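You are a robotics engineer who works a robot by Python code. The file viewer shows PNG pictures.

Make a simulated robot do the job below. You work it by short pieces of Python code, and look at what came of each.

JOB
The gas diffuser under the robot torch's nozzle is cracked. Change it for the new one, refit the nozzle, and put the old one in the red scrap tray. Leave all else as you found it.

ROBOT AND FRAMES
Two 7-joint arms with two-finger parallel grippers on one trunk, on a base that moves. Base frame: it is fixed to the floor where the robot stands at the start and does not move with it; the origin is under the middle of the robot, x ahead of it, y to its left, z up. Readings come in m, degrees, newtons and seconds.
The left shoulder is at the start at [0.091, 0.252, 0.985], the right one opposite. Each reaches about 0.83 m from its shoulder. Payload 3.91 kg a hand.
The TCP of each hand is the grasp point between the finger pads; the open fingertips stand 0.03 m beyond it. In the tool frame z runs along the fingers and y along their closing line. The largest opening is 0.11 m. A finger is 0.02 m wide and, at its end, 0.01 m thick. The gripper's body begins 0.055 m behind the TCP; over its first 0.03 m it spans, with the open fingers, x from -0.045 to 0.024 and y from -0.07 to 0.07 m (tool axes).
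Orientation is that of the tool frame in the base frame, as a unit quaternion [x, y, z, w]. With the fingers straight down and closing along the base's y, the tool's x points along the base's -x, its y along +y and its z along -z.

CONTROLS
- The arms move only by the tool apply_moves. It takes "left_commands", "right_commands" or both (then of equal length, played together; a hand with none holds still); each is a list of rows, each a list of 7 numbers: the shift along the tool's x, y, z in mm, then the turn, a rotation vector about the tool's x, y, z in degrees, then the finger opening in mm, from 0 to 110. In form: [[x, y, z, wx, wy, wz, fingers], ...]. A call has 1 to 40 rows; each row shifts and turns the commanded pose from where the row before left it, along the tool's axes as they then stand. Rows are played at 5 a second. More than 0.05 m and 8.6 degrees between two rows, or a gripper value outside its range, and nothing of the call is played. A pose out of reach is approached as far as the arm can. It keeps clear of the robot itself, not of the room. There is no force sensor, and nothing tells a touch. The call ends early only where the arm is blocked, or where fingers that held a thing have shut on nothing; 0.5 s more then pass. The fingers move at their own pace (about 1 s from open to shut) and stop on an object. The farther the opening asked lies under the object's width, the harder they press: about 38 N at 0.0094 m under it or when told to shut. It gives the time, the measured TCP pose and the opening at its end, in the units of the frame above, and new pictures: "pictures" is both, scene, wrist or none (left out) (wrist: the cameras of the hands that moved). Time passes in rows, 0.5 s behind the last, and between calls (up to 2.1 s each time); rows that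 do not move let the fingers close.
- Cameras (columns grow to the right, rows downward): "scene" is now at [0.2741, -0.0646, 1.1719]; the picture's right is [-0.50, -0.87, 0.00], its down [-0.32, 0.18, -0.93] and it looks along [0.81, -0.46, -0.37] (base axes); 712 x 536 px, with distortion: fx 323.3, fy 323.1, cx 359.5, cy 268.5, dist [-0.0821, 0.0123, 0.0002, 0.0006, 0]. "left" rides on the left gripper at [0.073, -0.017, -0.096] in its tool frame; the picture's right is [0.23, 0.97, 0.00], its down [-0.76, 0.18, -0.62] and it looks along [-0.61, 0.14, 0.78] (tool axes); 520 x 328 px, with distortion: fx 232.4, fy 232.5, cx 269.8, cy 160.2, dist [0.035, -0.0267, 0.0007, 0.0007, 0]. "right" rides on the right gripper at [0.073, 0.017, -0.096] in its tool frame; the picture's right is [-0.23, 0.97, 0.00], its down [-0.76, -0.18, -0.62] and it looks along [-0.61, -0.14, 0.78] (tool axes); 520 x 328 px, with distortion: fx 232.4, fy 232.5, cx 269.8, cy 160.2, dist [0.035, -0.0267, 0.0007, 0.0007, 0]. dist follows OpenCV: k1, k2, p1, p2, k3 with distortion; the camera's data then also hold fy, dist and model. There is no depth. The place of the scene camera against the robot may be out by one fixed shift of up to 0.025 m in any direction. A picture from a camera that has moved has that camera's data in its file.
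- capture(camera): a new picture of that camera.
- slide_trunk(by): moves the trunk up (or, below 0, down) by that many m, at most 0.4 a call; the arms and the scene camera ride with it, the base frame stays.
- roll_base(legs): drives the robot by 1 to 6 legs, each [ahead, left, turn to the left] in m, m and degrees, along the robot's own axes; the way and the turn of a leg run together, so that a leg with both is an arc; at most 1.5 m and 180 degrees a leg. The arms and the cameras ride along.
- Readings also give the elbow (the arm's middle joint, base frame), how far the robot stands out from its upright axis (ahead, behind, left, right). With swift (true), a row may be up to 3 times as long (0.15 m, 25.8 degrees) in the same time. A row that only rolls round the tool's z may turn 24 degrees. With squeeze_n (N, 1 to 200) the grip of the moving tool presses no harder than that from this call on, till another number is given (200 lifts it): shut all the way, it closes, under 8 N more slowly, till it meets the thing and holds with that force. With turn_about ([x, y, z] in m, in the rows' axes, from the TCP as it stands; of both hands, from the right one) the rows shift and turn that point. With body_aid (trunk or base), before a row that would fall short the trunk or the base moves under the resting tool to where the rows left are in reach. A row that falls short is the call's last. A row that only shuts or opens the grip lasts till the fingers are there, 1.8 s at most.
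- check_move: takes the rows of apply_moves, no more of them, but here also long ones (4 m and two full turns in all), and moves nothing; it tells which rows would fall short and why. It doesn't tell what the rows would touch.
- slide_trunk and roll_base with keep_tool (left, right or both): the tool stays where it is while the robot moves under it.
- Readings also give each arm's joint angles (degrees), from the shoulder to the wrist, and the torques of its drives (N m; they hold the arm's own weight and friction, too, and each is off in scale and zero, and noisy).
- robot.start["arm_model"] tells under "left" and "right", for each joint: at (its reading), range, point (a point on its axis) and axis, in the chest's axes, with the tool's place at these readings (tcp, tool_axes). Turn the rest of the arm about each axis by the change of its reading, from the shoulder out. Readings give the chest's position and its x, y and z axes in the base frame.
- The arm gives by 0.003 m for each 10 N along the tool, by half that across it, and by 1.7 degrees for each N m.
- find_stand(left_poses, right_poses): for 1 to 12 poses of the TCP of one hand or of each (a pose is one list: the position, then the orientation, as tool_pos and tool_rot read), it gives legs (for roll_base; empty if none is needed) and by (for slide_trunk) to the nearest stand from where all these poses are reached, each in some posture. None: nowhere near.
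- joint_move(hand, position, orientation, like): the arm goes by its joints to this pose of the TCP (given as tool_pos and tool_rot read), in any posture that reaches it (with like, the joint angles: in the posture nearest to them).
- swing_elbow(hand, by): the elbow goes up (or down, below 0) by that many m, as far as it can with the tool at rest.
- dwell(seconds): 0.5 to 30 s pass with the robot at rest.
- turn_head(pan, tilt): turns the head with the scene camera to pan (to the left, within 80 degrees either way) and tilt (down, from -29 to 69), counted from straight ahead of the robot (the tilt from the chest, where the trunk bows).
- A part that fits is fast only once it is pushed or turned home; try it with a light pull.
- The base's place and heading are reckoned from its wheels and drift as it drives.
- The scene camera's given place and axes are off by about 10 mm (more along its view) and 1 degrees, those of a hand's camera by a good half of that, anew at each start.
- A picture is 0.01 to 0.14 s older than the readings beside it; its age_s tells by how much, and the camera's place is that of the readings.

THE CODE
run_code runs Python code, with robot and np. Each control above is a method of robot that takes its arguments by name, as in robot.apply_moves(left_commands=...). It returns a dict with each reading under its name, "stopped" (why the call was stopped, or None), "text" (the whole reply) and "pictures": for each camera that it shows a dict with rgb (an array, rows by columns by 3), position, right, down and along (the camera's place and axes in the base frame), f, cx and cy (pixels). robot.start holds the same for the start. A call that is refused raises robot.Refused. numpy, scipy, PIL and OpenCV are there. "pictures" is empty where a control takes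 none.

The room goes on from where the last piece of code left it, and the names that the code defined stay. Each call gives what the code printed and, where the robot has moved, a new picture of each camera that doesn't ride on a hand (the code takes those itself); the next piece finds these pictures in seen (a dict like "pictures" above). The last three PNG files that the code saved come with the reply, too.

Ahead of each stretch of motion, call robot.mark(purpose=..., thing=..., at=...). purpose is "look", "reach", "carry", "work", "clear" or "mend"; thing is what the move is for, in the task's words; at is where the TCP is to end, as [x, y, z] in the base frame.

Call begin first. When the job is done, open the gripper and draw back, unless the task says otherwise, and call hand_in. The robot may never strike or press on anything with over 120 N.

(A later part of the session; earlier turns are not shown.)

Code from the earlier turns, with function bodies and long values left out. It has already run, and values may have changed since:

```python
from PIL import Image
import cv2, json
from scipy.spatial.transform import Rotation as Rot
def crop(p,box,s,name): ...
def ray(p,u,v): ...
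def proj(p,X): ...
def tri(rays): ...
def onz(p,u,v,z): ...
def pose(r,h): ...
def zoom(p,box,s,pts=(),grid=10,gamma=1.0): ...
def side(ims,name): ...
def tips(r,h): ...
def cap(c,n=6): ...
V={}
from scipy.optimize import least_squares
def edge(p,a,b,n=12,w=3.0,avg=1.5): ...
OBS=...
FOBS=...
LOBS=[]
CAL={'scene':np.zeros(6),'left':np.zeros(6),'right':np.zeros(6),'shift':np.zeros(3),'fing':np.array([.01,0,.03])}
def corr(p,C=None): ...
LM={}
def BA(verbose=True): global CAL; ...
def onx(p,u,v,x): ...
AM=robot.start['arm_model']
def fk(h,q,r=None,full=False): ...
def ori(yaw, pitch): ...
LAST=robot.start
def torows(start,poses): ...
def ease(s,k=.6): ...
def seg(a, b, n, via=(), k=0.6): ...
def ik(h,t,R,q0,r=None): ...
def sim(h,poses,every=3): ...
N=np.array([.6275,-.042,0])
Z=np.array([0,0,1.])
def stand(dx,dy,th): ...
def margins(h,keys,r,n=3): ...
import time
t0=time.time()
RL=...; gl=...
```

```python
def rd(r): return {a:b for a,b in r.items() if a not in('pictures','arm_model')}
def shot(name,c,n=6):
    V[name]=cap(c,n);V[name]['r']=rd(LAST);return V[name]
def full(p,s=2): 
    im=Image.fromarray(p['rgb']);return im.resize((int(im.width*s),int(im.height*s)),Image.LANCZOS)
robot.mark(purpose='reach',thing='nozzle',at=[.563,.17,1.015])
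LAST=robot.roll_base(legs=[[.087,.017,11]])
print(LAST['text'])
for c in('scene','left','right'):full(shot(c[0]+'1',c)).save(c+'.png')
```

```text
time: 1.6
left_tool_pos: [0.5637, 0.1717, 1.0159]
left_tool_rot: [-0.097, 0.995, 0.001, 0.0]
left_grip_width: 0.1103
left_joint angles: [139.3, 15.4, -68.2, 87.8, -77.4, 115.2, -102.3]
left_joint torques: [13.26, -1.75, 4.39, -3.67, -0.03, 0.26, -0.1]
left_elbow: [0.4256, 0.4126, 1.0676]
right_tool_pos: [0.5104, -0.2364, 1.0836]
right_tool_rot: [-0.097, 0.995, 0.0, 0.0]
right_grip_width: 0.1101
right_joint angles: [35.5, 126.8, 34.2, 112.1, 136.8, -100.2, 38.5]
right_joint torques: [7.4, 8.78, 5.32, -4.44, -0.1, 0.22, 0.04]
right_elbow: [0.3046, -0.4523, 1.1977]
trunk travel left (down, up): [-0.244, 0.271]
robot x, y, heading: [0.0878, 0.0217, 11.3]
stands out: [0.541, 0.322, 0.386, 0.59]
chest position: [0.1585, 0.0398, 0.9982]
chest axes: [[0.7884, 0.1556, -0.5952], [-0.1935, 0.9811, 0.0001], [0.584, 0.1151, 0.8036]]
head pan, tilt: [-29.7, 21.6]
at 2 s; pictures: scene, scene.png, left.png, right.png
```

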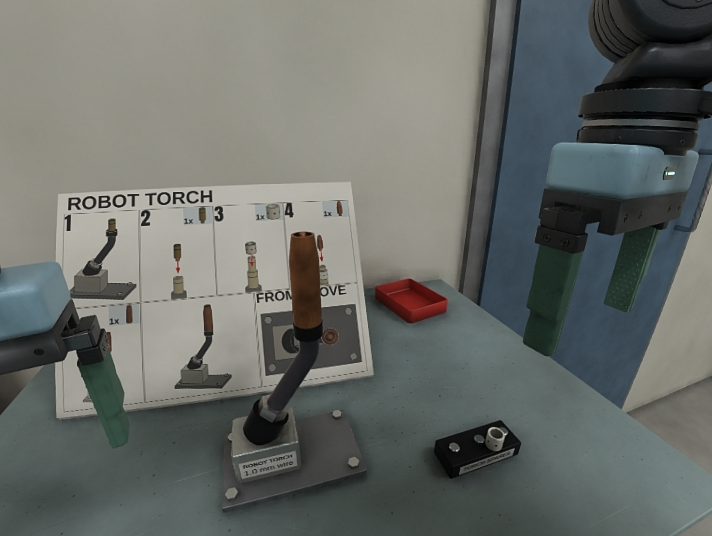

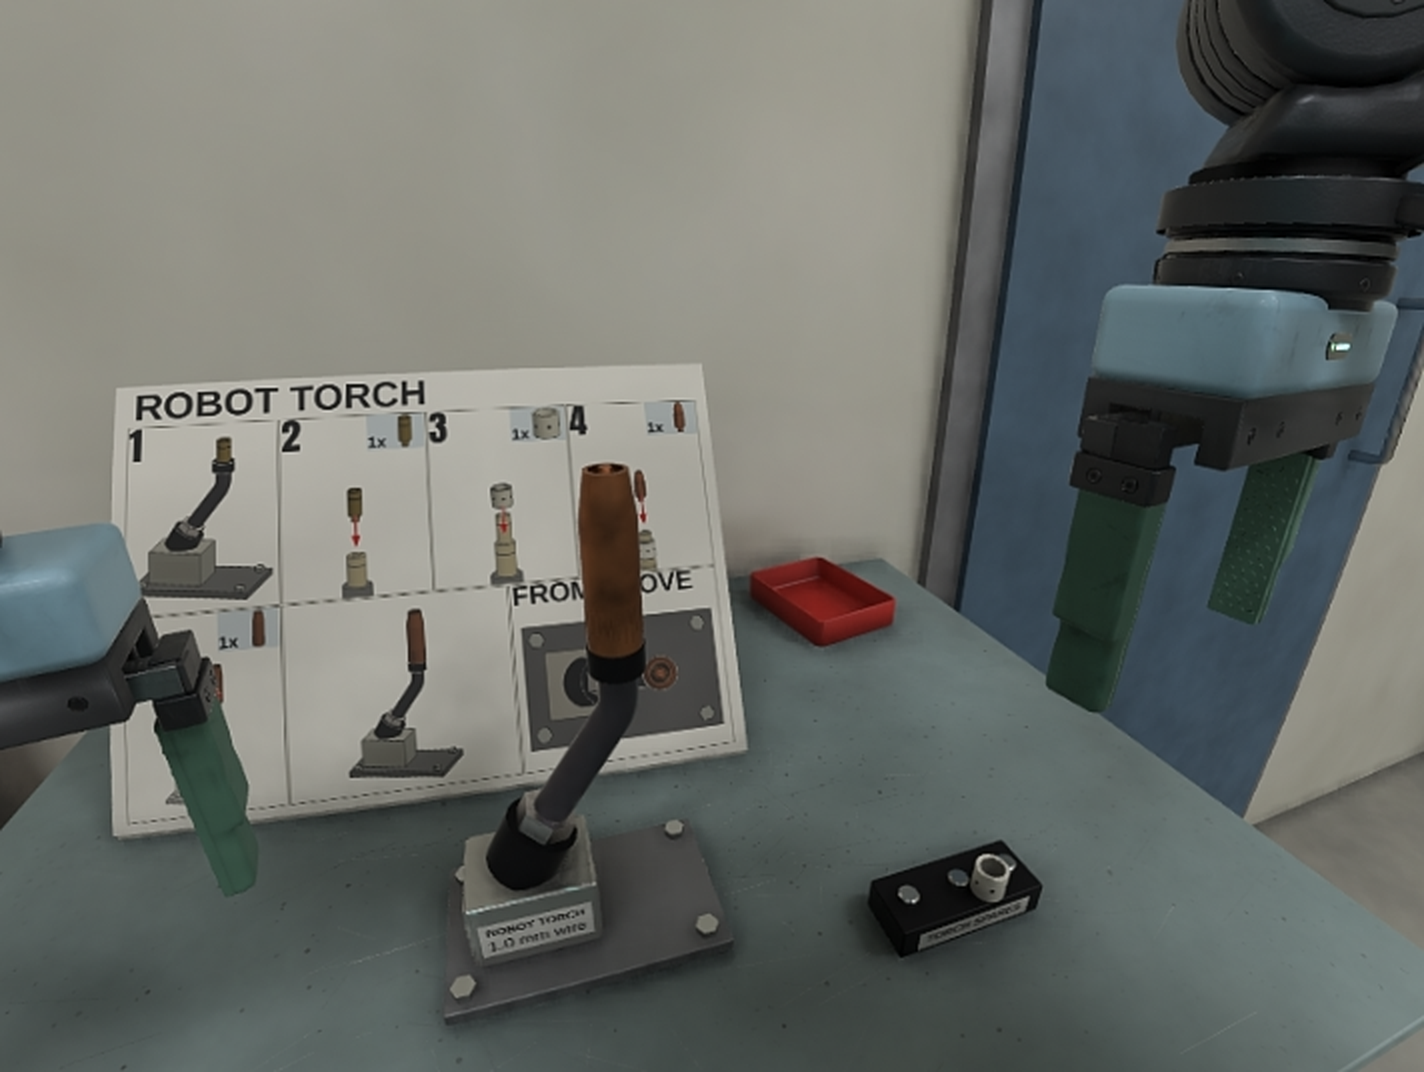

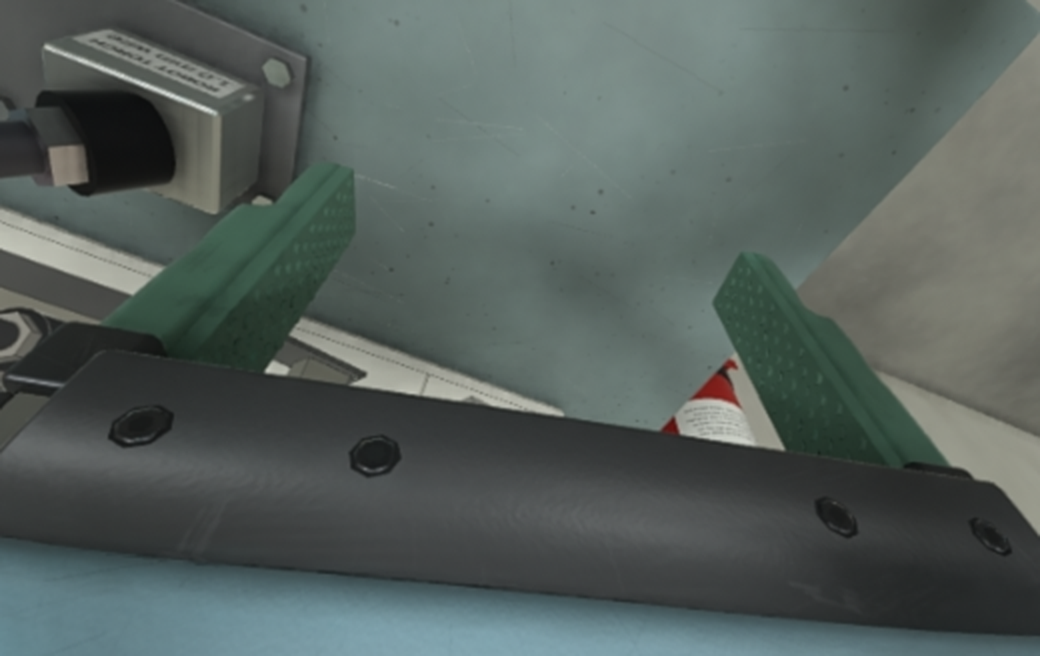

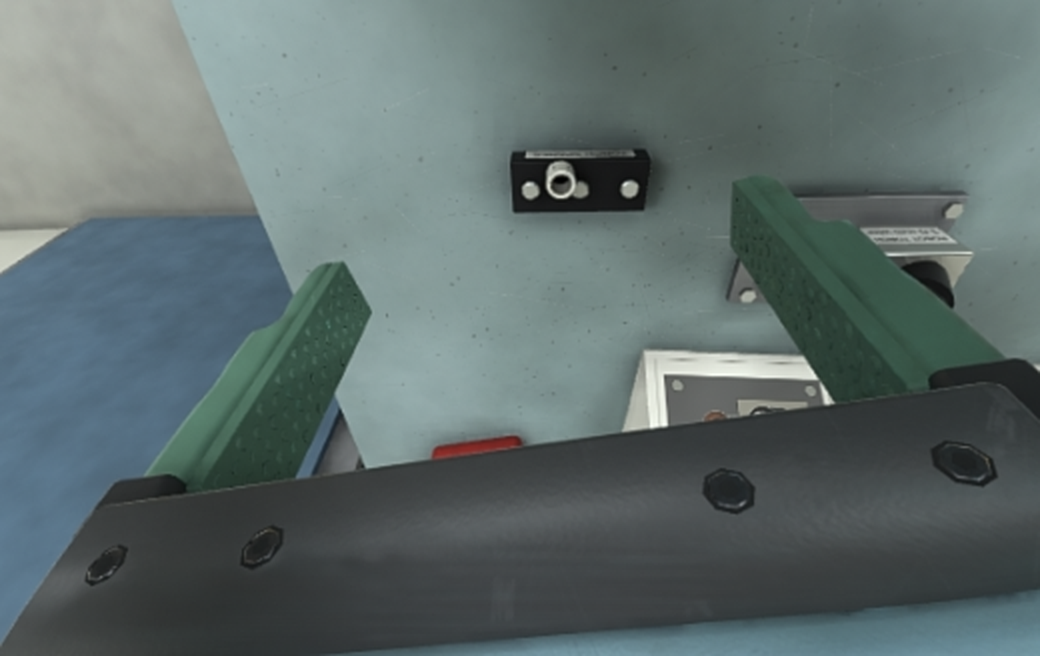

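```python
old=V['s1']
for c in('scene','left','right'):shot(c[0]+'1',c)
print(old['position'],V['s1']['position'],old['along'],V['s1']['along'])
side([zoom(V[k],(515,280,650,370),5,gamma=.7) for k in('s0','s1')],'a.png')
side([zoom(V['s1'],(50,175,380,425),4.5,grid=0)],'b.png')
side([zoom(V['s1'],(425,410,530,485),9,gamma=.7),zoom(V['r1'],(250,65,330,115),9,gamma=.7)],'c.png')
```

```text
[0.3676 0.0147 1.172 ] [0.3676 0.0147 1.172 ] [ 0.8814 -0.2962 -0.368 ] [ 0.8814 -0.2962 -0.368 ]
at 2 s; pictures: a.png, b.png, c.png
```

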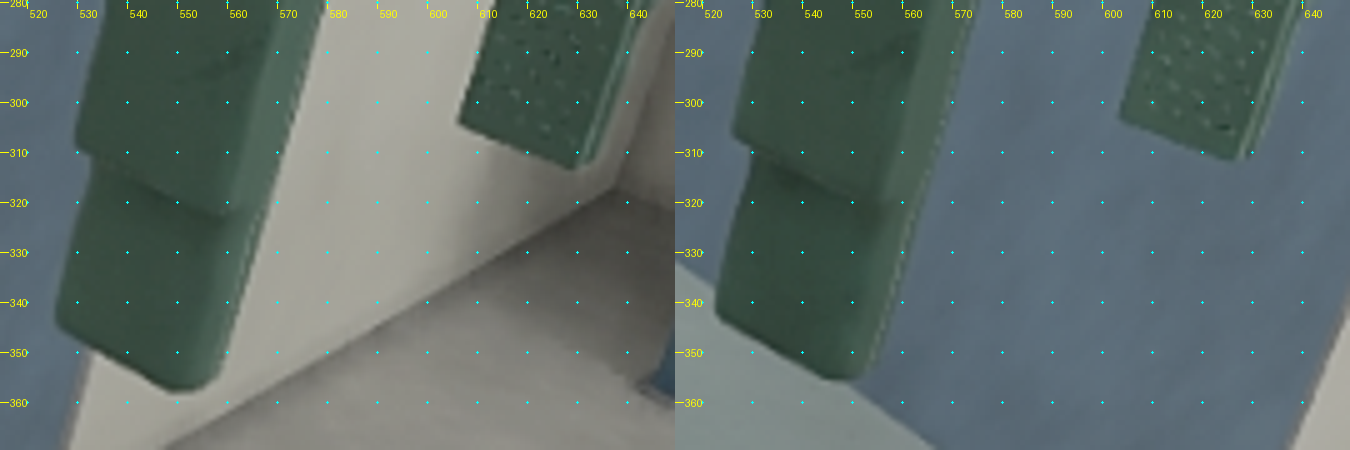

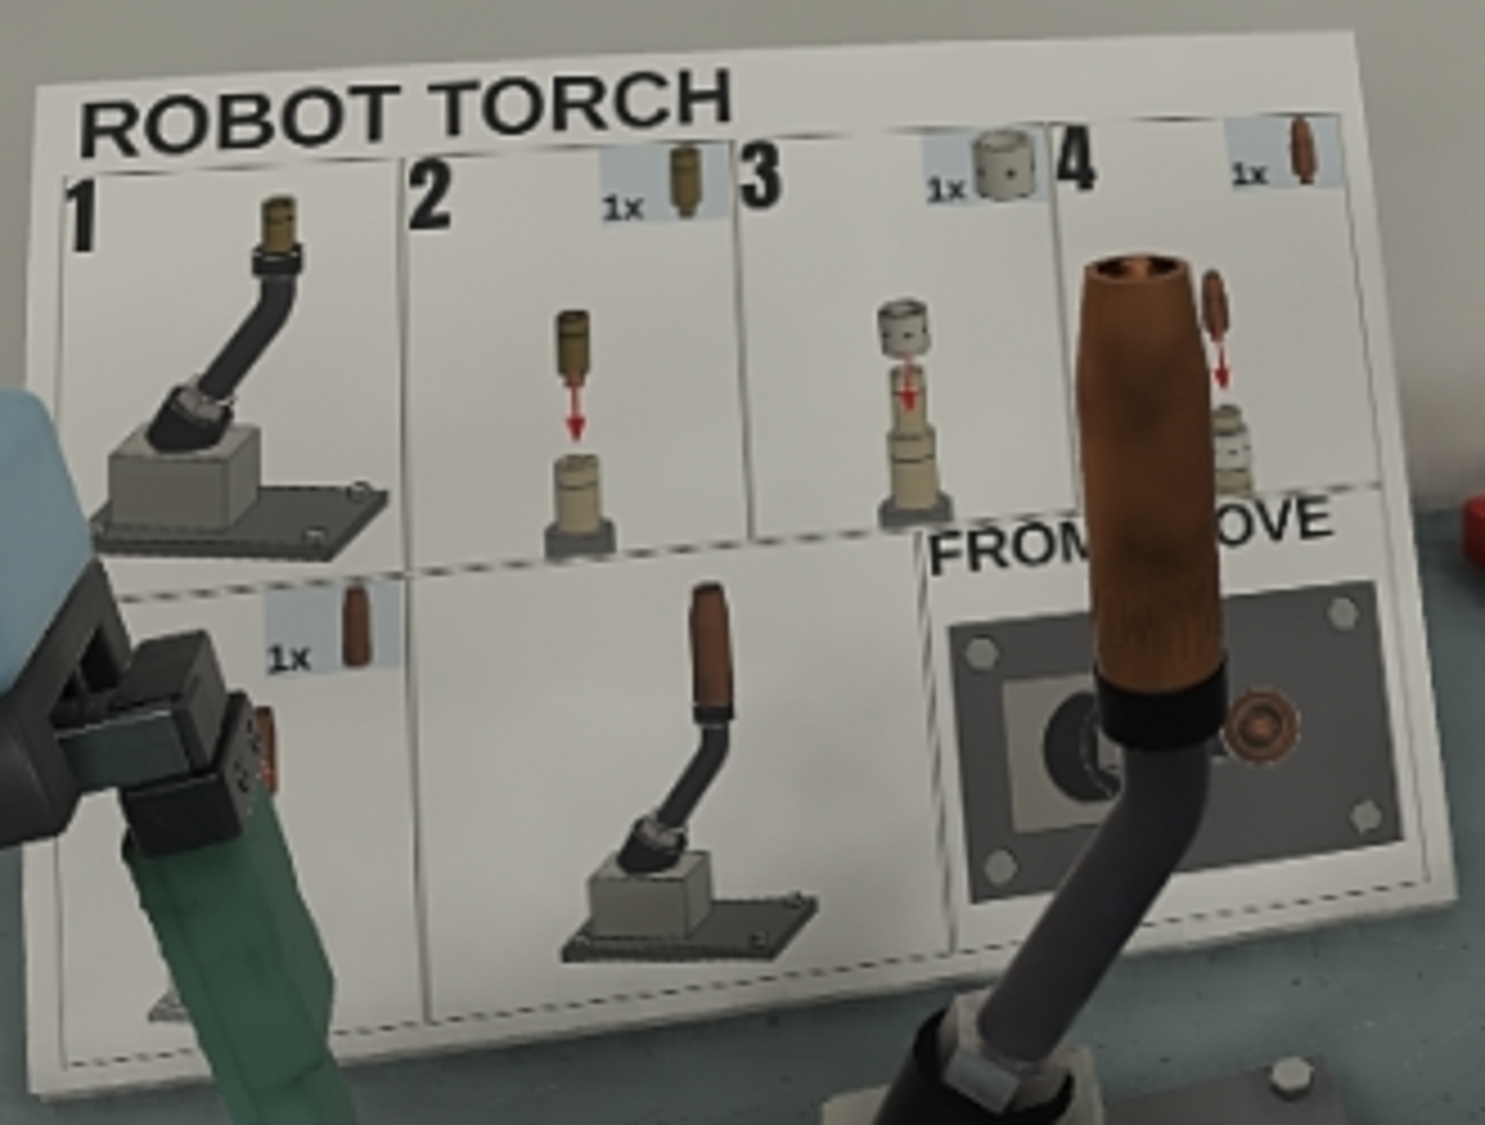

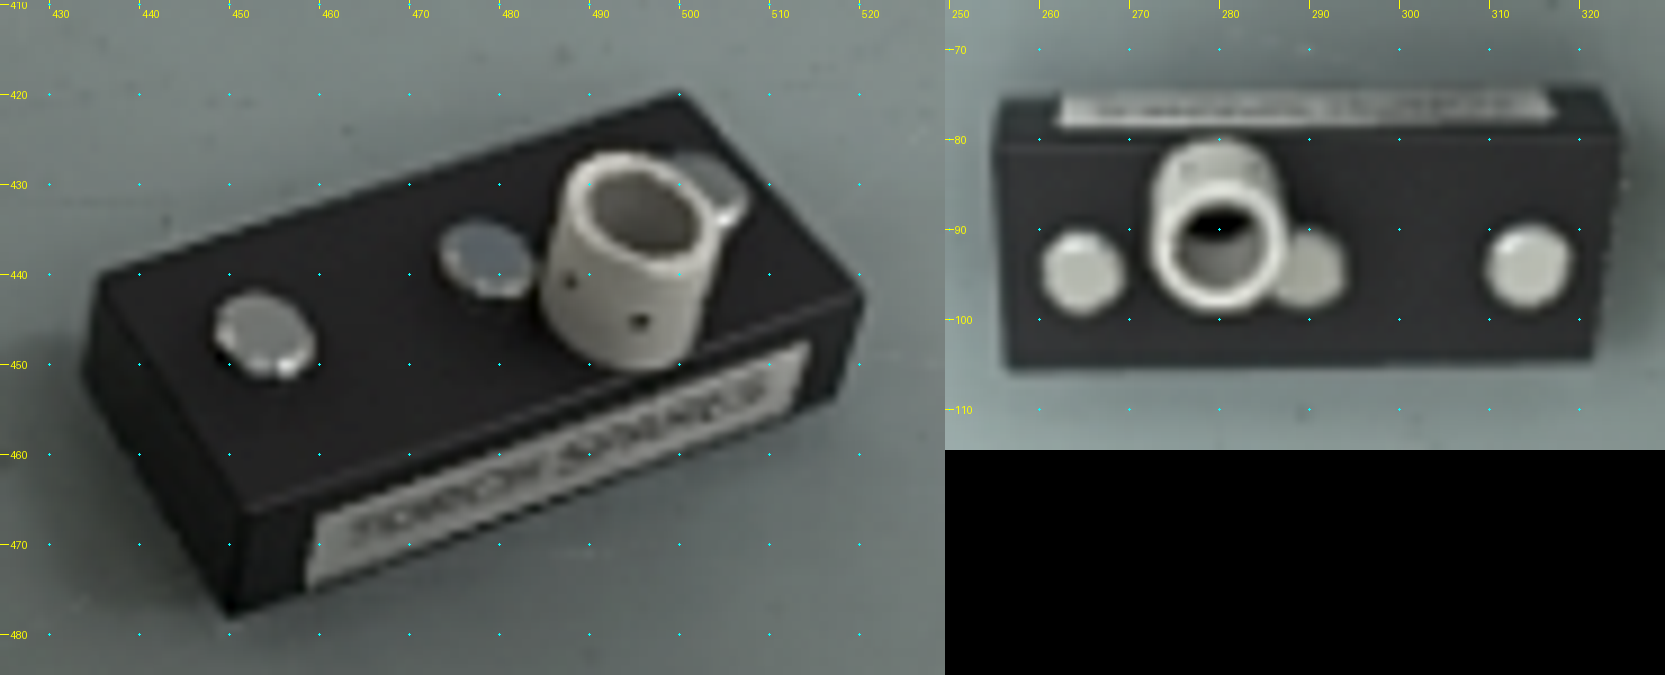

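```python
for k in('l0','l1','r0','r1'):
    p=V[k];h=p['cam'];t,R=pose(p['r'],h);print(k,p['position'],R.T@(p['position']-t),R.T@p['right'],R.T@p['along'],p['right'][2],p['along'][2])
names=list(LM)
def pp(v):return proj(corr(V[v]),[LM[k] for k in names])
side([zoom(V['s1'],(215,400,375,520),9,pp('s1'),gamma=.8)],'a.png')
side([zoom(V['l1'],(10,0,165,115),6,pp('l1')),zoom(V['r1'],(360,85,495,160),6,pp('r1'))],'b.png')
side([zoom(V['s1'],(280,222,335,350),8,gamma=.7),zoom(V['s1'],(365,270,455,330),7),zoom(V['s1'],(90,405,140,455),8)],'c.png')
```

```text
l0 [0.425  0.0334 1.1105] [ 0.072  -0.0171 -0.0955] [0.229  0.9734 0.0005] [-0.6066  0.1423  0.7821] -0.0005 -0.7821
l1 [0.4943 0.1398 1.1109] [ 0.0742 -0.0177 -0.095 ] [0.227  0.9739 0.0023] [-0.6065  0.1395  0.7827] -0.0004 -0.7823
r0 [ 0.294  -0.3221  1.1786] [ 0.0719  0.0162 -0.0942] [-0.2257  0.9742  0.0011] [-0.6063 -0.1413  0.7825] -0.0006 -0.7813
r1 [ 0.437  -0.2337  1.1801] [ 0.0715  0.0168 -0.0965] [-0.2276  0.9738 -0.0005] [-0.6076 -0.1416  0.7815] 0.0005 -0.7815
at 2 s; pictures: a.png, b.png, c.png
```

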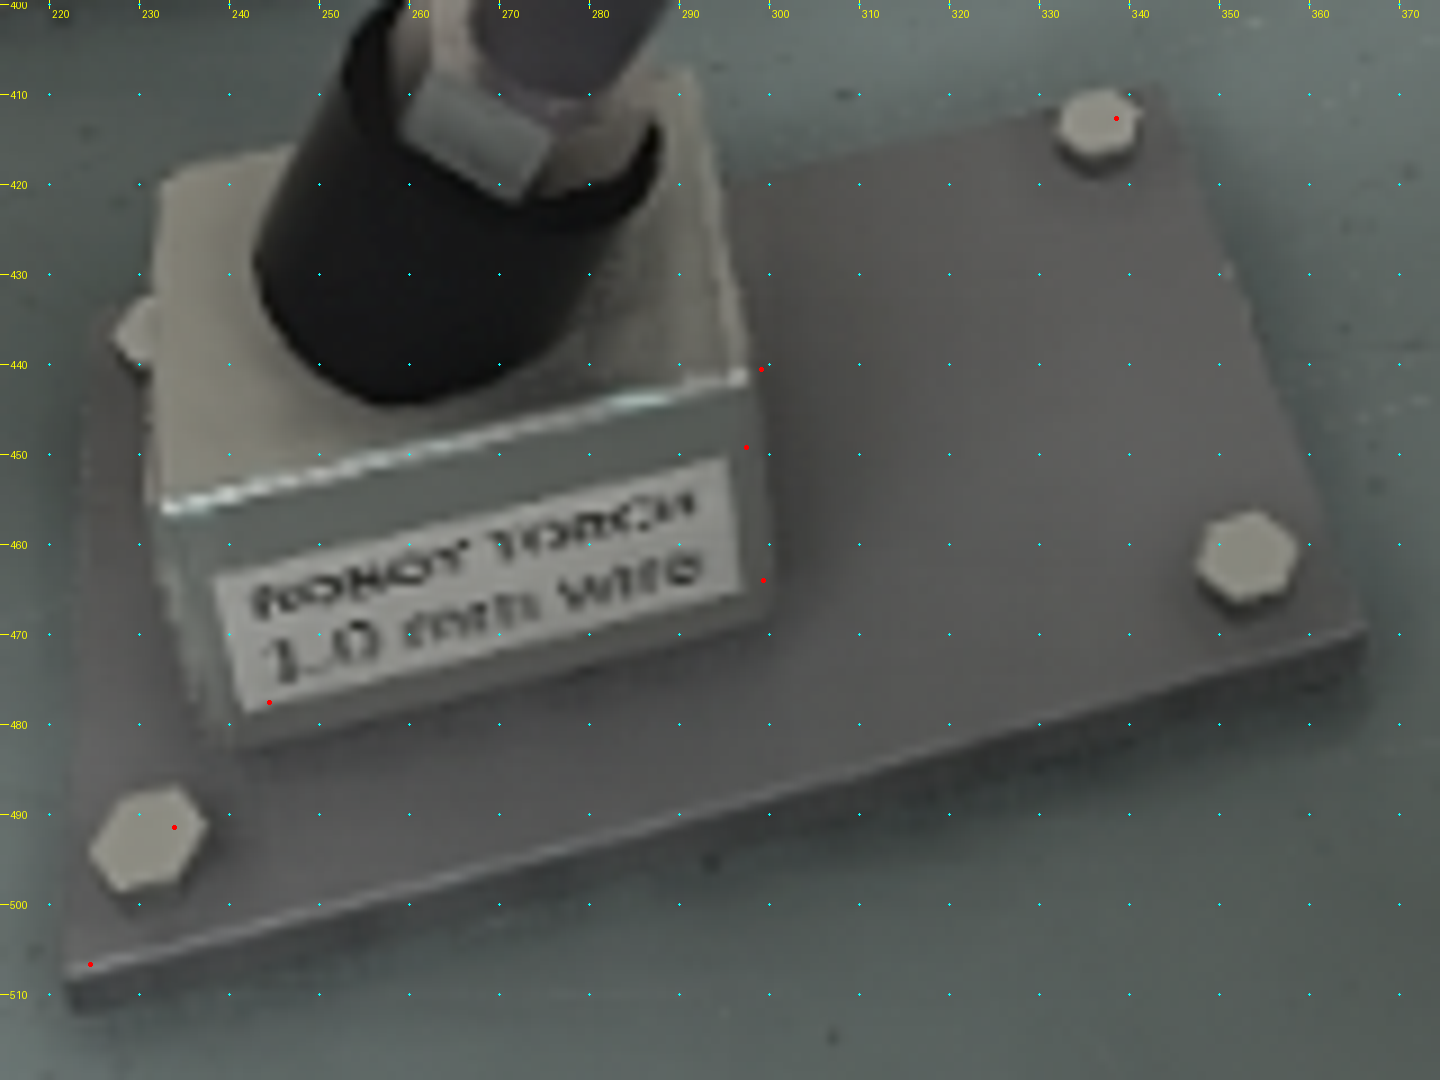

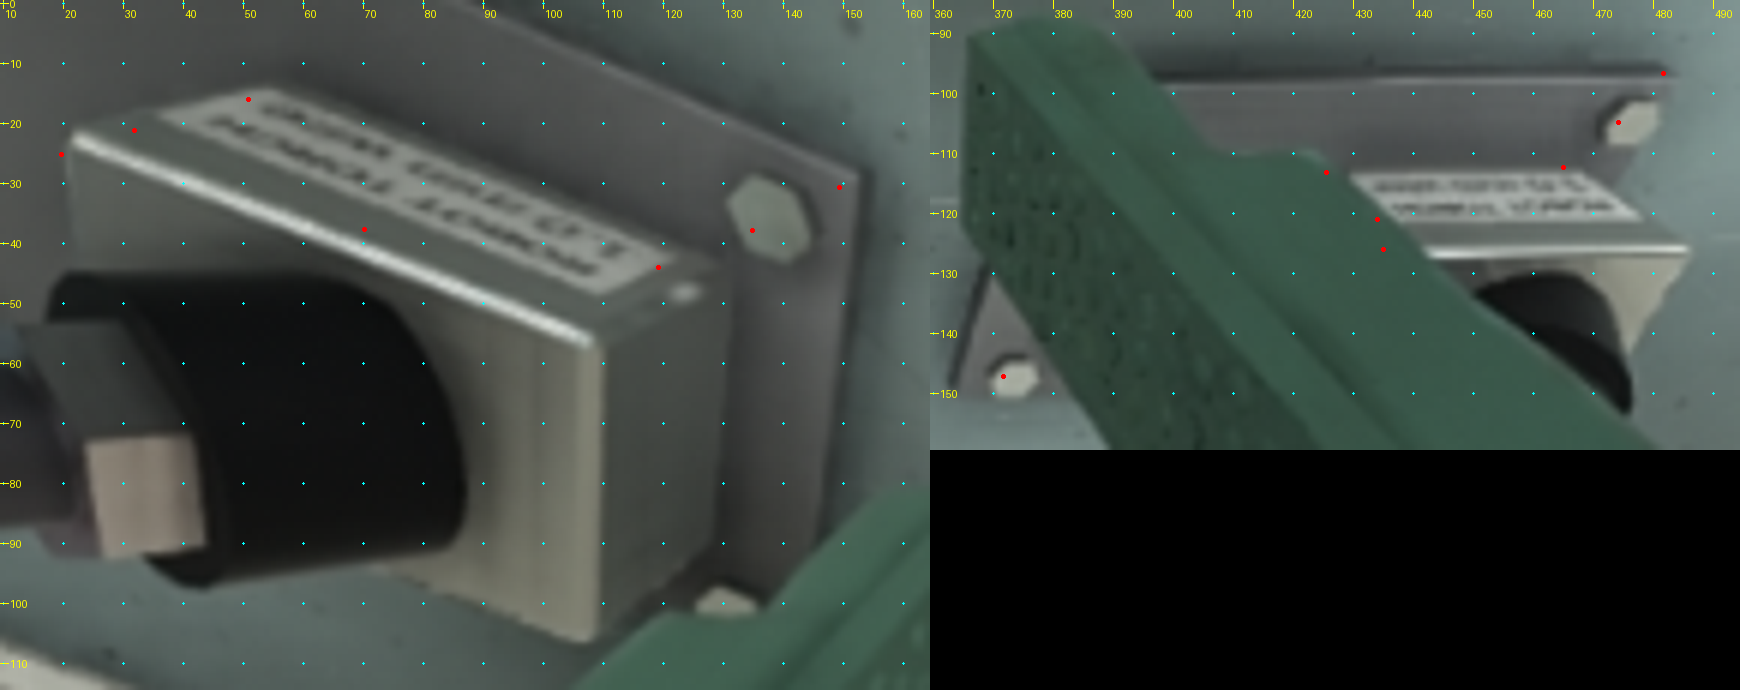

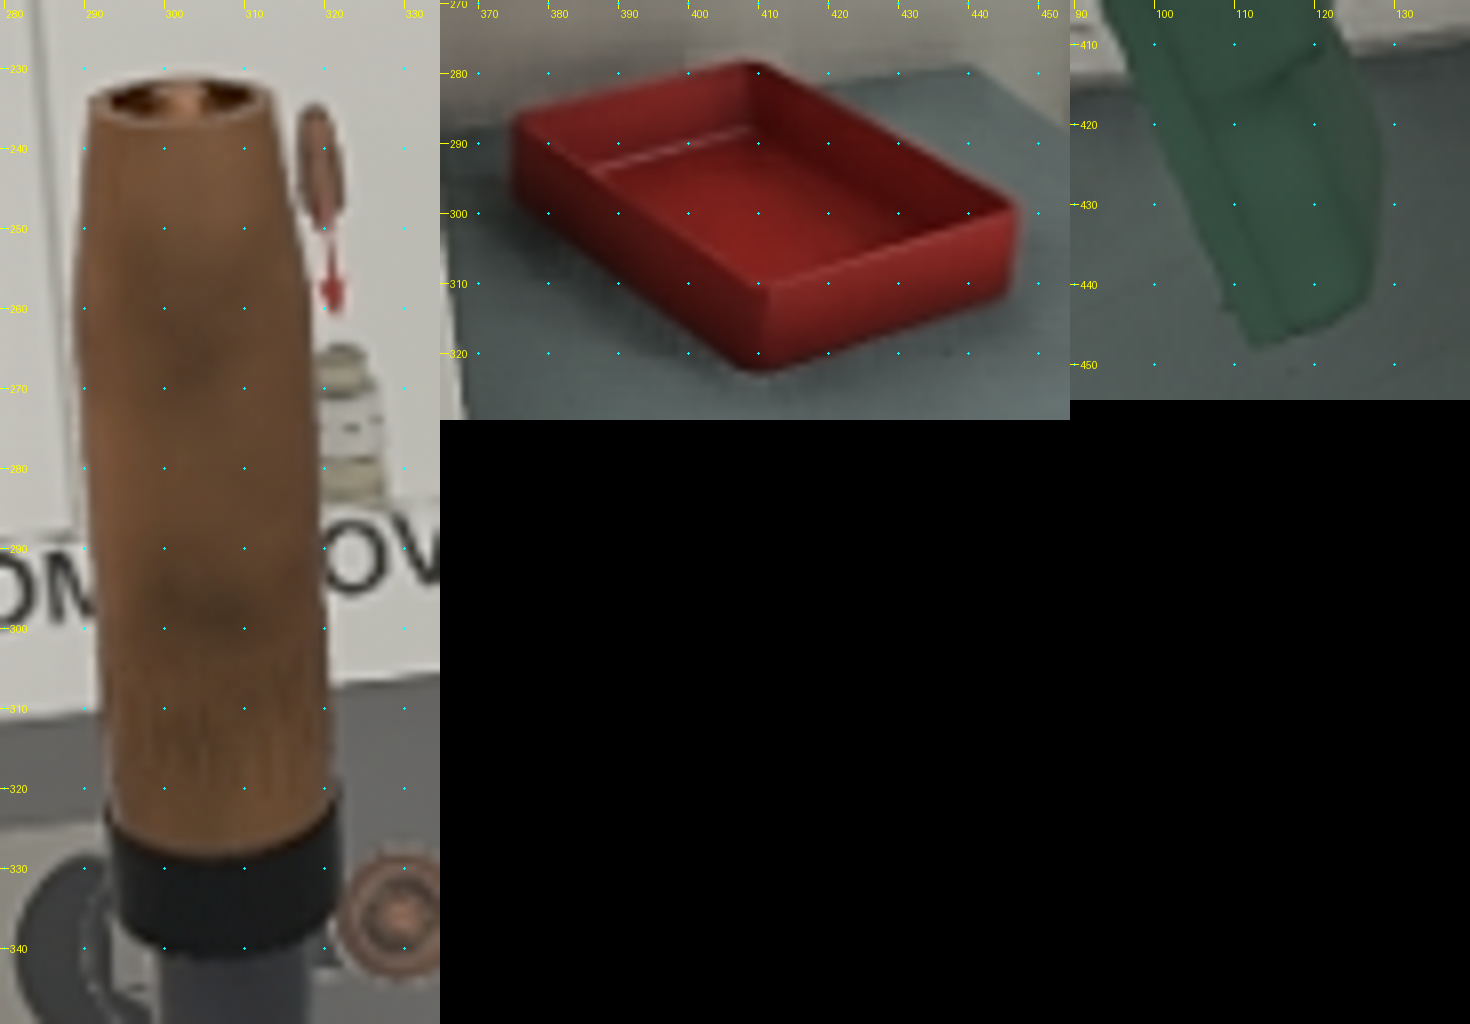

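```python
OBS['s1']=dict(boltFL=(231,492.8),boltFR=(353.1,461.4),boltBR=(336.6,413.2),lblTR=(295.3,450.2),lblBR=(297,465),lblBL=(241.7,479),lblTL=(238,463.6),blkTR=(296.7,441.4),blkTL=(233,456),plateFL=(221.5,507.6),plateFR=(366.2,469),
  pin1=(454,446.5),pin2=(478.6,438.2),newtop=(495.7,433.0),sTBL=(435.3,440.1),sTFL=(451.5,466.4),sBFL=(450,478.3),sBBL=(433.3,450.8),sTBR=(500.3,419.3),sBFR=(517.3,453.7),sTFR=(520.8,441.5),ntop=(302.1,234.1),farc=(440,278.7),
  trA=(374.7,286),trB=(409,278.2),trC=(447.3,299.3),trD=(411,310.8),trE=(410,323.3),boardR=(373.5,374))
OBS['s0'].update(plateFR=(231,434),pin2=(333.1,396.6),sTFR=(370.3,396),ntop=(137.7,225.5),farc=(339.7,267.8),trA=(271.2,278),trB=(307,268.3),trC=(336.7,284.7),trD=(300.7,297.2),trE=(300.7,308.7))
OBS['l0'].update(lblTL=(241,161.2),blkTL=(243,168.3))
OBS['l1']=dict(boltFL=(137.6,35.8),lblBR=(54,13.7),lblTR=(35,18.6),lblBL=(122.5,42.2),lblTL=(109.5,48.7),blkTR=(22,22.6),blkTL=(107.8,56.4),plateFL=(152.6,28.6))
OBS['r1']=dict(boltFL=(476.6,105),boltBR=(373.7,147.6),lblBL=(468,113.1),lblTL=(478.8,121),blkTL=(485.7,126),plateFL=(484,97.3),pin1=(314.3,94.1),pin2=(289.6,94.4),pin3=(264.9,94.8),newtop=(280.1,91.8),sTFL=(324.7,79.6),sBFL=(322.2,74.3),sTBL=(321.7,104.6),sTBR=(256.2,106.2),sTFR=(254.7,81),sBFR=(255.7,75.4))
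FOBS+=[('s1','right',-1,-1,(602.9,303)),('s1','right',1,-1,(626.5,312)),('s1','left',1,-1,(112,448.3))]
for v,h,sx,sy,a,b in [('s1','right',-1,-1,(604,299),(622,239)),('s1','right',1,1,(556,347),(581,256)),('s1','left',1,-1,(109,441),(79,371))]:
    LOBS.append((v,h,sx,sy,edge(V[v],a,b,8)))
SAMEZ=[['boltFL','boltFR','boltBR'],['tcorner','sBFL','sBBL','sBFR','farc','trE'],['pin1','pin2','pin3'],['sTBL','sTFL','sTBR','sTFR'],['lblBR','lblBL'],['trA','trB','trC','trD'],['plateFL','plateFR']]
def orth(R):U,_,W=np.linalg.svd(R);return U@W
def camR(p):return orth(np.array([p['right'],p['down'],p['along']]).T)
NOM={}
for h,s in(('left',-1),('right',1)):
    rt=np.array([-s*.2273,.9738,0]);al=np.array([-.6068,-s*.1412,.7822]);NOM[h]=(np.array([.0727,s*.017,-.0957]),orth(np.array([rt,np.cross(al,rt),al]).T))
ST={}   # (stop,hand) -> measured tool pose
def reg(v):
    p=V[v];k=v[1:]
    for h in('left','right'):
        t,R=pose(p['r'],h)
        if p['cam']==h:
            R2=camR(p)@NOM[h][1].T;R=orth(R+R2);t=(t+p['position']-R@NOM[h][0])/2;ST[k,h]=(t,R)
        else: ST.setdefault((k,h),(t,R))
for v in V:reg(v)
PAR={'mleft':CAL['left'].copy(),'mright':CAL['right'].copy(),'fing':CAL['fing'].copy(),'odo':np.zeros(3),'scene':CAL['scene'].copy(),'shift':CAL['shift'].copy()}
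SREF={}  # scene view -> the view whose camera pose it shares
rv=lambda w:cv2.Rodrigues(np.array(w,float))[0]
def odo(k,t,R,Q):
    if k!='0':return t,R
    o=Q['odo'];M=rv([0,0,o[2]]);return M@t+[o[0],o[1],0],M@R
def tool(k,h,Q=None):
    Q=Q or PAR;t,R=ST[k,h];d=Q.get(('T',k,h),np.zeros(6));return odo(k,t+d[:3],R@rv(d[3:]),Q)
def mount(h,Q=None):
    Q=Q or PAR;c=Q['m'+h];t,R=NOM[h];return t+R@c[:3],R@rv(c[3:])
def setcam(p,t,R):
    q=dict(p);q['position']=t;q['right'],q['down'],q['along']=R.T;return q
def cam(v,Q=None):
    Q=Q or PAR;p=V[v]
    if p['cam']=='scene':
        u=SREF.get(v,v if v=='s0' else 's1');b=V[u];c=Q['scene'];R=camR(b);d=Q.get(('S',u),np.zeros(6))
        return setcam(p,*odo(u[1:],b['position']+R@c[:3]+Q['shift']+d[:3],R@rv(c[3:]+d[3:]),Q))
    t,R=tool(v[1:],p['cam'],Q);mt,mR=mount(p['cam'],Q);return setcam(p,t+R@mt,R@mR)
def tcam(v):return setcam(V[v],*mount(V[v]['cam']))   # hand camera in its tool frame
def rays(p,px):
    K=np.array([[p['f'],0,p['cx']],[0,p['fy'],p['cy']],[0,0,1]])
    xy=cv2.undistortPoints(np.array(px,float).reshape(-1,1,2),K,np.array(p['dist'],float))[:,0]
    d=np.c_[xy,np.ones(len(xy))]@np.array([p['right'],p['down'],p['along']]);return d/np.linalg.norm(d,axis=1)[:,None]
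COBS=[]  # (view, axis name, radius name, silhouette pixels) of vertical cylinders
def BA(verbose=True):
    cnt={}
    for v in OBS:
        for k in OBS[v]:cnt[k]=cnt.get(k,0)+1
    for k in cnt:
        if cnt[k]>1 and ('L',k) not in PAR:PAR['L',k]=LM[k].copy() if k in LM else tri([ray(cam(v),*OBS[v][k]) for v in OBS if k in OBS[v]])[0]
    vs=sorted(set(list(OBS)+[f[0] for f in FOBS+LOBS+COBS]))
    for v in vs:
        if V[v]['cam']!='scene':PAR.setdefault(('T',v[1:],V[v]['cam']),np.zeros(6))
        else:PAR.setdefault(('S',SREF.get(v,v if v=='s0' else 's1')),np.zeros(6))
    for f in FOBS+LOBS:PAR.setdefault(('T',f[0][1:],f[1]),np.zeros(6))
    keys=list(PAR);ix=np.cumsum([0]+[len(PAR[k]) for k in keys])
    unp=lambda x:{k:x[ix[i]:ix[i+1]] for i,k in enumerate(keys)}
    def res(x,lab=False):
        Q=unp(x);r=[];lb=[];cv={v:cam(v,Q) for v in vs}
        for v in OBS:
            ks=[k for k in OBS[v] if ('L',k) in Q]
            if not ks: continue
            e=proj(cv[v],[Q['L',k] for k in ks])-np.array([OBS[v][k] for k in ks]);r.append(e.ravel()/.35)
            if lab:lb+=[(v,k,ee) for k,ee in zip(ks,e)]
        hw,dy,zt=Q['fing']
        for v,h,sx,sy,px in FOBS:
            t,R=tool(v[1:],h,Q);w=V[v]['r'][h+'_grip_width']/2
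            e=proj(cv[v],t+R@np.array([sx*hw,sy*(w+dy),zt]))[0]-px;r.append(e/.4);lb.append((v,(h,sx,sy),e))
        for v,h,sx,sy,px in LOBS:
            t,R=tool(v[1:],h,Q);w=V[v]['r'][h+'_grip_width']/2
            A=t+R@np.array([sx*hw,sy*(w+dy),zt]);n=np.cross(A-cv[v]['position'],R[:,2]);n/=np.linalg.norm(n)
            e=rays(cv[v],px)@n*cv[v]['f'];r.append(e/.5);lb.append((v,('line',h,sx,sy),e))
        for v,a,rn,px in COBS:
            d=rays(cv[v],px);c=Q['A',a]-cv[v]['position'][:2];h2=np.linalg.norm(d[:,:2],axis=1)
            e=(np.abs(d[:,0]*c[1]-d[:,1]*c[0])/h2-Q['R',rn][0])/(np.linalg.norm(c)/h2)*cv[v]['f'];r.append(e/.5);lb.append((v,(a,rn),e))
        for g in SAMEZ:
            z=np.array([Q['L',k][2] for k in g if ('L',k) in Q])
            if len(z)>1:r.append((z-z.mean())/.0005)
        r+=[Q['scene']/[.007,.007,.012,.012,.012,.012],Q['shift']/.012,(Q['fing']-[.01,0,.03])/[.001,.001,.003],Q['odo']/[.005,.005,.01]]
        for h in('left','right'):r.append(Q['m'+h]/[.004,.004,.007,.008,.008,.008])
        for k in keys:
            if k[0]=='T':r.append(Q[k]/np.repeat([.0005,.0012],3))
            if k[0]=='S':r.append(Q[k]/np.repeat([.0007,.0015],3))
        return lb if lab else np.concatenate(r)
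    s=least_squares(res,np.concatenate([PAR[k] for k in keys]),loss='soft_l1',f_scale=2,x_scale=.003,ftol=1e-5,max_nfev=25)
    PAR.update(unp(s.x));sd=unp(np.sqrt(np.diag(np.linalg.pinv(s.jac.T@s.jac))))
    print('cost',s.cost,len(s.fun))
    for k in keys:
        if k[0]=='L':LM[k[1]]=PAR[k]
        if verbose or k[0]!='L':print(k,PAR[k],'+-',sd[k])
    for l in res(s.x,True):
        if np.abs(l[2]).max()>.9:print(l)
t0=time.time();BA();print(time.time()-t0)
```

```text
cost 50.97581506268628 401
mleft [-0.0031  0.0036  0.008   0.0025 -0.0002  0.0043] +- [0.0004 0.0015 0.0019 0.0029 0.0023 0.0012]
mright [ 0.0004  0.0003  0.0084  0.0014  0.0103 -0.0078] +- [0.0003 0.0015 0.0019 0.0021 0.0022 0.0011]
fing [0.0097 0.0005 0.0297] +- [0.0001 0.0002 0.0024]
odo [-0.0011 -0.0002  0.0042] +- [0.0007 0.0011 0.0017]
scene [ 0.0016 -0.0027  0.0003  0.006   0.0003 -0.0088] +- [0.0044 0.0062 0.0056 0.0022 0.0017 0.0015]
shift [-0.002  -0.015   0.0074] +- [0.0049 0.0046 0.0068]
('L', 'boltFL') [0.5911 0.0506 0.8723] +- [0.0007 0.0005 0.0026]
('L', 'boltFR') [ 0.5901 -0.0722  0.8722] +- [0.0009 0.0006 0.0026]
('L', 'boltBR') [ 0.6603 -0.0729  0.8723] +- [0.0009 0.0005 0.0026]
('L', 'lblTR') [ 0.6004 -0.0148  0.8985] +- [0.0008 0.0005 0.0025]
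('L', 'lblBR') [ 0.6001 -0.0149  0.8766] +- [0.0008 0.0005 0.0026]
('L', 'lblBL') [0.6005 0.0401 0.8764] +- [0.0008 0.0005 0.0026]
('L', 'blkTR') [ 0.6026 -0.0175  0.9078] +- [0.0007 0.0005 0.0025]
('L', 'plateFL') [0.582  0.0601 0.8666] +- [0.0007 0.0005 0.0026]
('L', 'tcorner') [ 0.4225 -0.4369  0.8593] +- [0.0009 0.0012 0.0026]
('L', 'pin1') [ 0.5648 -0.1773  0.8829] +- [0.0006 0.0006 0.0025]
('L', 'pin3') [ 0.5639 -0.2415  0.883 ] +- [0.0007 0.0007 0.0025]
('L', 'newtop') [ 0.5552 -0.222   0.896 ] +- [0.0007 0.0006 0.0025]
('L', 'sTBL') [ 0.5819 -0.1649  0.8783] +- [0.0007 0.0006 0.0025]
('L', 'sTFL') [ 0.5477 -0.1647  0.8779] +- [0.0006 0.0006 0.0025]
('L', 'sBFL') [ 0.5477 -0.1647  0.8597] +- [0.0007 0.0006 0.0025]
('L', 'sBBL') [ 0.5823 -0.1651  0.8598] +- [0.0008 0.0007 0.0026]
('L', 'sTBR') [ 0.5816 -0.2541  0.8785] +- [0.0007 0.0007 0.0025]
('L', 'sBFR') [ 0.5465 -0.2537  0.8599] +- [0.0007 0.0007 0.0025]
('L', 'plateFR') [ 0.5813 -0.0839  0.8663] +- [0.0009 0.0006 0.0026]
('L', 'pin2') [ 0.5644 -0.2093  0.883 ] +- [0.0007 0.0006 0.0025]
('L', 'sTFR') [ 0.5472 -0.2541  0.8784] +- [0.0007 0.0007 0.0025]
('L', 'ntop') [ 0.6253 -0.0392  1.1116] +- [0.002  0.0005 0.0025]
('L', 'farc') [ 1.0221 -0.4419  0.8596] +- [0.0034 0.0023 0.0026]
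('L', 'trA') [ 0.9732 -0.2417  0.8873] +- [0.0048 0.0018 0.0032]
('L', 'trB') [ 0.9921 -0.3364  0.8871] +- [0.005  0.0025 0.0032]
('L', 'trC') [ 0.8669 -0.36    0.8872] +- [0.0038 0.0025 0.0032]
('L', 'trD') [ 0.8462 -0.2677  0.8871] +- [0.0037 0.0019 0.0032]
('L', 'trE') [ 0.8469 -0.2671  0.8598] +- [0.0021 0.0012 0.0026]
('L', 'lblTL') [0.6009 0.0403 0.8985] +- [0.0007 0.0005 0.0025]
('L', 'blkTL') [0.6031 0.0437 0.9078] +- [0.0007 0.0005 0.0025]
('T', '0', 'left') [-0.0003  0.0002  0.     -0.0002  0.0006  0.0005] +- [0.0004 0.0005 0.0004 0.0011 0.0012 0.0011]
('T', '1', 'left') [ 0.0001 -0.0002 -0.0002  0.0004 -0.0005 -0.0002] +- [0.0004 0.0005 0.0004 0.0011 0.0012 0.0012]
('T', '0', 'right') [ 0.0002 -0.0002  0.0003 -0.0001  0.0004  0.0002] +- [0.0004 0.0005 0.0004 0.0011 0.0011 0.001 ]
('T', '1', 'right') [ 0.      0.0002 -0.0001 -0.0001 -0.0005  0.0001] +- [0.0004 0.0005 0.0004 0.0011 0.0011 0.001 ]
('S', 's0') [ 0.0001 -0.0001  0.0001 -0.0001 -0.0002 -0.0002] +- [0.0006 0.0007 0.0005 0.0012 0.0013 0.0012]
('S', 's1') [-0.0001  0.     -0.0001  0.0002  0.0002  0.0001] +- [0.0006 0.0007 0.0005 0.0012 0.0013 0.0012]
('r0', ('line', 'right', -1, 1), array([ 0.122 ,  0.1927,  0.0088,  0.1449, -1.5775,  0.2341,  0.1941,
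        0.3857]))
('s1', ('line', 'right', 1, 1), array([ 1.4984,  1.473 , -0.2737,  0.8298, -0.3912, -0.4379, -0.1502,
       -0.3567]))
3.6073572635650635
at 2 s; pictures: none, as the robot has not moved
```

```python
CMD={h:(*tool('1',h),110.) for h in('left','right')}
STOP=[1]
def go(left=None,right=None,**kw):
    global LAST
    a={};n=max(len(left or []),len(right or []))
    for h,p in(('left',left),('right',right)):
        if p: a[h+'_commands']=torows(CMD[h],list(p)+[p[-1]]*(n-len(p)))
    LAST=robot.apply_moves(**a,**kw)
    for h,p in(('left',left),('right',right)):
        if p:CMD[h]=p[-1]
    STOP[0]+=1
    print('stop',STOP[0],'time',LAST['time'],'stopped:',LAST['stopped'],'chest',LAST['chest position'],LAST['trunk travel left (down, up)'])
    if LAST['stopped']:print(LAST['text'])
    for h in('left','right'):
        t,R=pose(LAST,h)
        print(' ',h,t,'err mm',((t-CMD[h][0])*1000).round(1),'deg',np.degrees(Rot.from_matrix(R@CMD[h][1].T).as_rotvec()).round(2),'grip',LAST[h+'_grip_width'])
        if h+'_commands' in a:print('    q',LAST[h+'_joint angles'],'tau',LAST[h+'_joint torques'],'elbow',LAST[h+'_elbow'])
    HIST[STOP[0]]=(rd(LAST),dict(CMD))
HIST={}
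def look(*cs):
    out=[]
    for c in cs:
        v=c[0]+str(STOP[0]);shot(v,c);reg(v);out.append(v)
    return out
N=np.array([.6253,-.0392,0])
RL=ori(-55,15);gl=N+Z*1.056
pre=gl-RL[:,2]*.06
pl=seg(CMD['left'],(pre,RL,50),17,via=[pre-RL[:,2]*.05-Z*.02])
print(np.abs(torows(CMD['left'],pl)).max(0),robot.check_move(left_commands=torows(CMD['left'],pl+[(gl,RL,50),(gl+Z*.1,RL,50)]))['text'])
robot.mark(purpose='reach',thing='nozzle',at=gl.tolist())
go(left=pl[:7])
s,l=look('scene','left')
full(V[l],3).save('a.png')
```

```text
[  6.5301  14.4486   5.0835   3.287    5.0432   4.2784 108.2292] every row is in reach
stop 2 time 3.5 stopped: None chest [0.1613, 0.0396, 0.9963] [-0.244, 0.271]
  left [0.5687 0.0885 1.0467] err mm [ 0.7  0.2 -0.3] deg [-0.12  0.08  0.15] grip 0.0863
    q [143.6, 16.3, -68.7, 101.3, -89.4, 90.0, -113.6] tau [11.96, -1.63, 4.81, -4.45, -0.36, -0.09, -0.16] elbow [0.4178, 0.4154, 1.0913]
  right [ 0.511  -0.2356  1.0841] err mm [-0.1  0.6  0.2] deg [-0.02  0.06  0.01] grip 0.1101
at 3 s; pictures: scene, a.png
```

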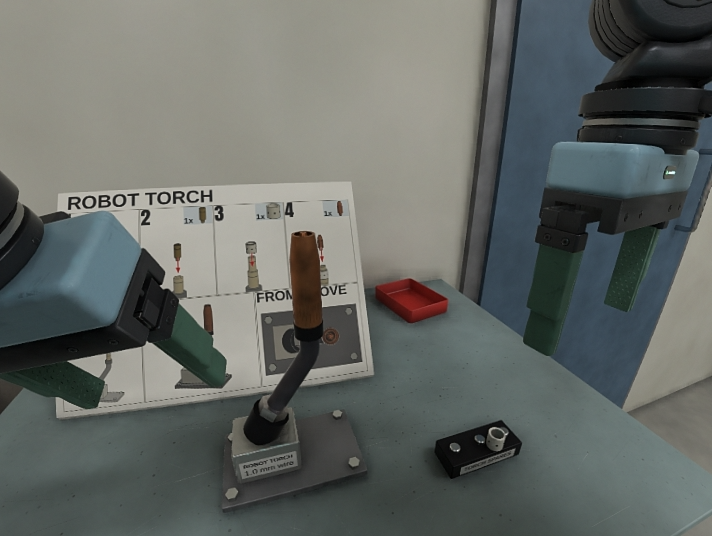

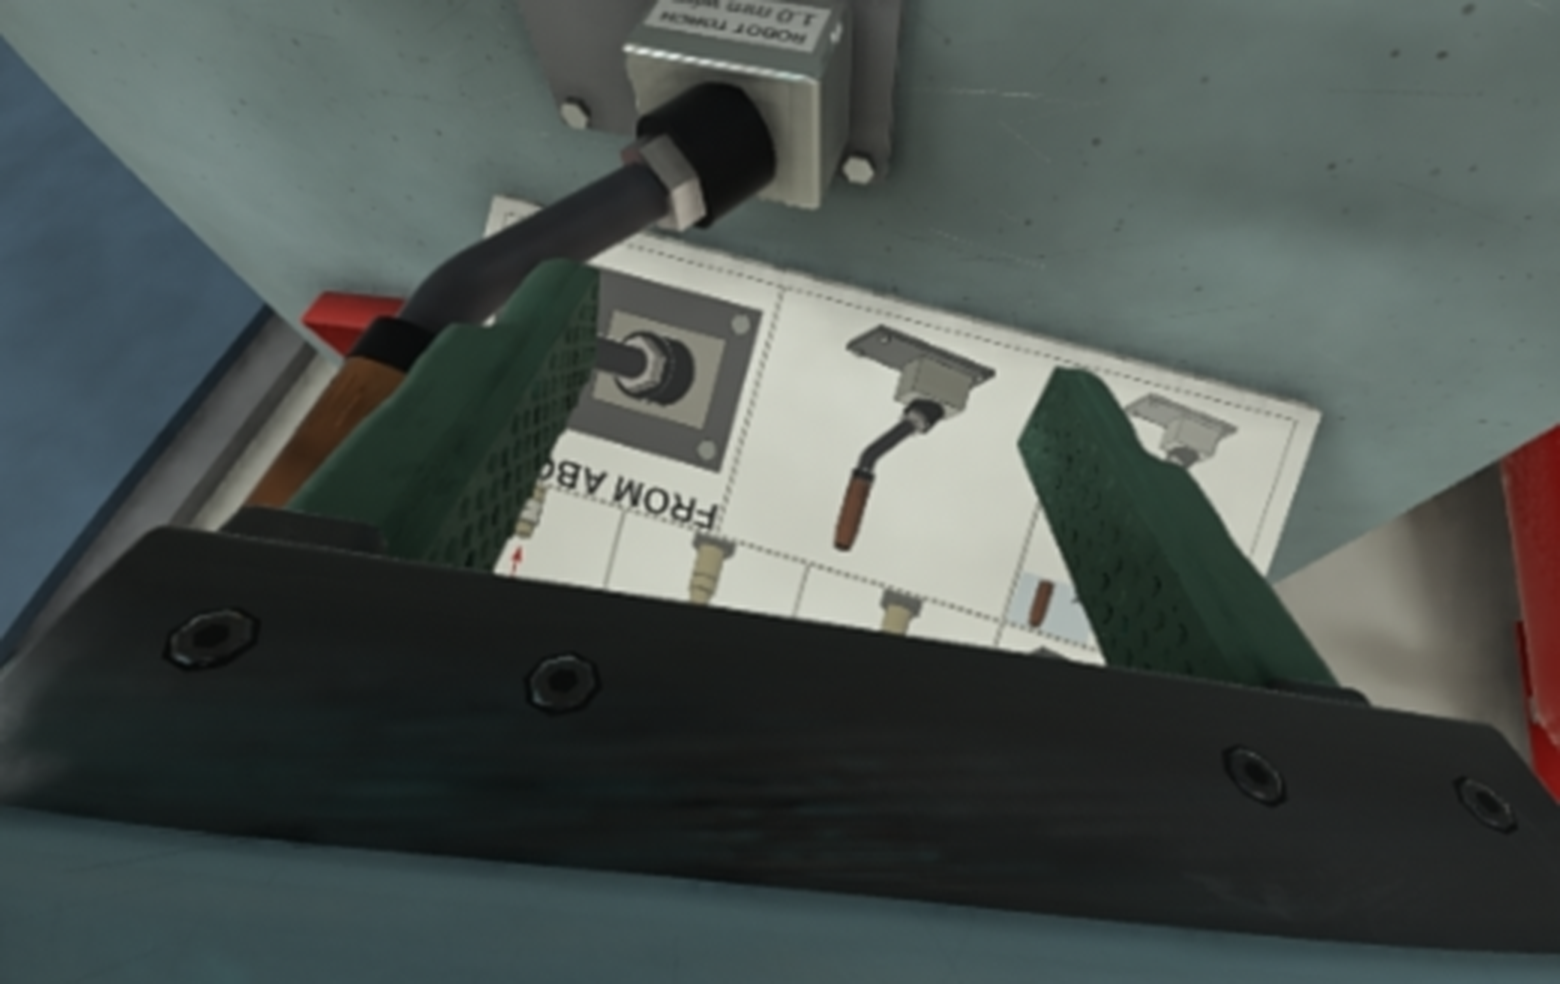

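```python
b5=tri([ray(cam('s2'),108,392),ray(cam('l2'),394,141)]);print(b5)
o,d=ray(cam('s1'),107,346);X5=o+d*((b5[0][0]+.012-o[0])/d[0]);print(X5)
def hcam(h,t,R):
    mt,mR=mount(h);return setcam(V[h[0]+'0'],t+R@mt,R@mR)
for i in range(6,17):
    t,R,g=pl[i];c=hcam('left',t,R)
    print(i,proj(c,[X5,N+Z*1.03,t+R@[.01,g/2000+.015,0],t+R@[.01,g/2000+.015,-.04]]).round().tolist())
```

```text
(array([0.8122, 0.2351, 0.848 ]), [0.0011, 0.0011])
[0.8242 0.221  0.9194]
6 [[379.0, 180.0], [132.0, 130.0], [396.0, 156.0], [444.0, 224.0]]
7 [[412.0, 167.0], [163.0, 124.0], [392.0, 155.0], [439.0, 223.0]]
8 [[451.0, 153.0], [190.0, 116.0], [388.0, 154.0], [433.0, 222.0]]
9 [[497.0, 137.0], [212.0, 108.0], [383.0, 154.0], [427.0, 221.0]]
10 [[550.0, 120.0], [230.0, 99.0], [379.0, 153.0], [422.0, 220.0]]
11 [[600.0, 104.0], [246.0, 90.0], [375.0, 152.0], [416.0, 220.0]]
12 [[602.0, 98.0], [258.0, 82.0], [372.0, 151.0], [411.0, 219.0]]
13 [[341.0, 147.0], [268.0, 74.0], [368.0, 151.0], [407.0, 218.0]]
14 [[-1130.0, 449.0], [275.0, 68.0], [366.0, 150.0], [403.0, 217.0]]
15 [[-7799.0, 1828.0], [280.0, 63.0], [363.0, 150.0], [400.0, 217.0]]
16 [[-32340.0, 6882.0], [283.0, 59.0], [362.0, 149.0], [398.0, 217.0]]
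at 3 s; pictures: none, as the robot has not moved
```

```python
go(left=pl[7:9])
s,l=look('scene','left')
full(V[l],3).save('a.png')
zoom(V[l],(400,90,510,200),8,grid=0).rotate(180).save('b.png')
```

```text
stop 3 time 4.4 stopped: None chest [0.1612, 0.0394, 0.9963] [-0.244, 0.271]
  left [0.5735 0.0628 1.0562] err mm [1.4 0.2 0.2] deg [ 0.07 -0.03 -0.25] grip 0.0773
    q [141.1, 17.1, -67.4, 106.2, -97.6, 80.8, -118.9] tau [11.6, -2.01, 4.8, -3.63, -0.51, -0.21, -0.21] elbow [0.4191, 0.4199, 1.078]
  right [ 0.5109 -0.2358  1.0841] err mm [-0.2  0.4  0.2] deg [-0.02  0.06  0.01] grip 0.1101
at 4 s; pictures: scene, a.png, b.png
```

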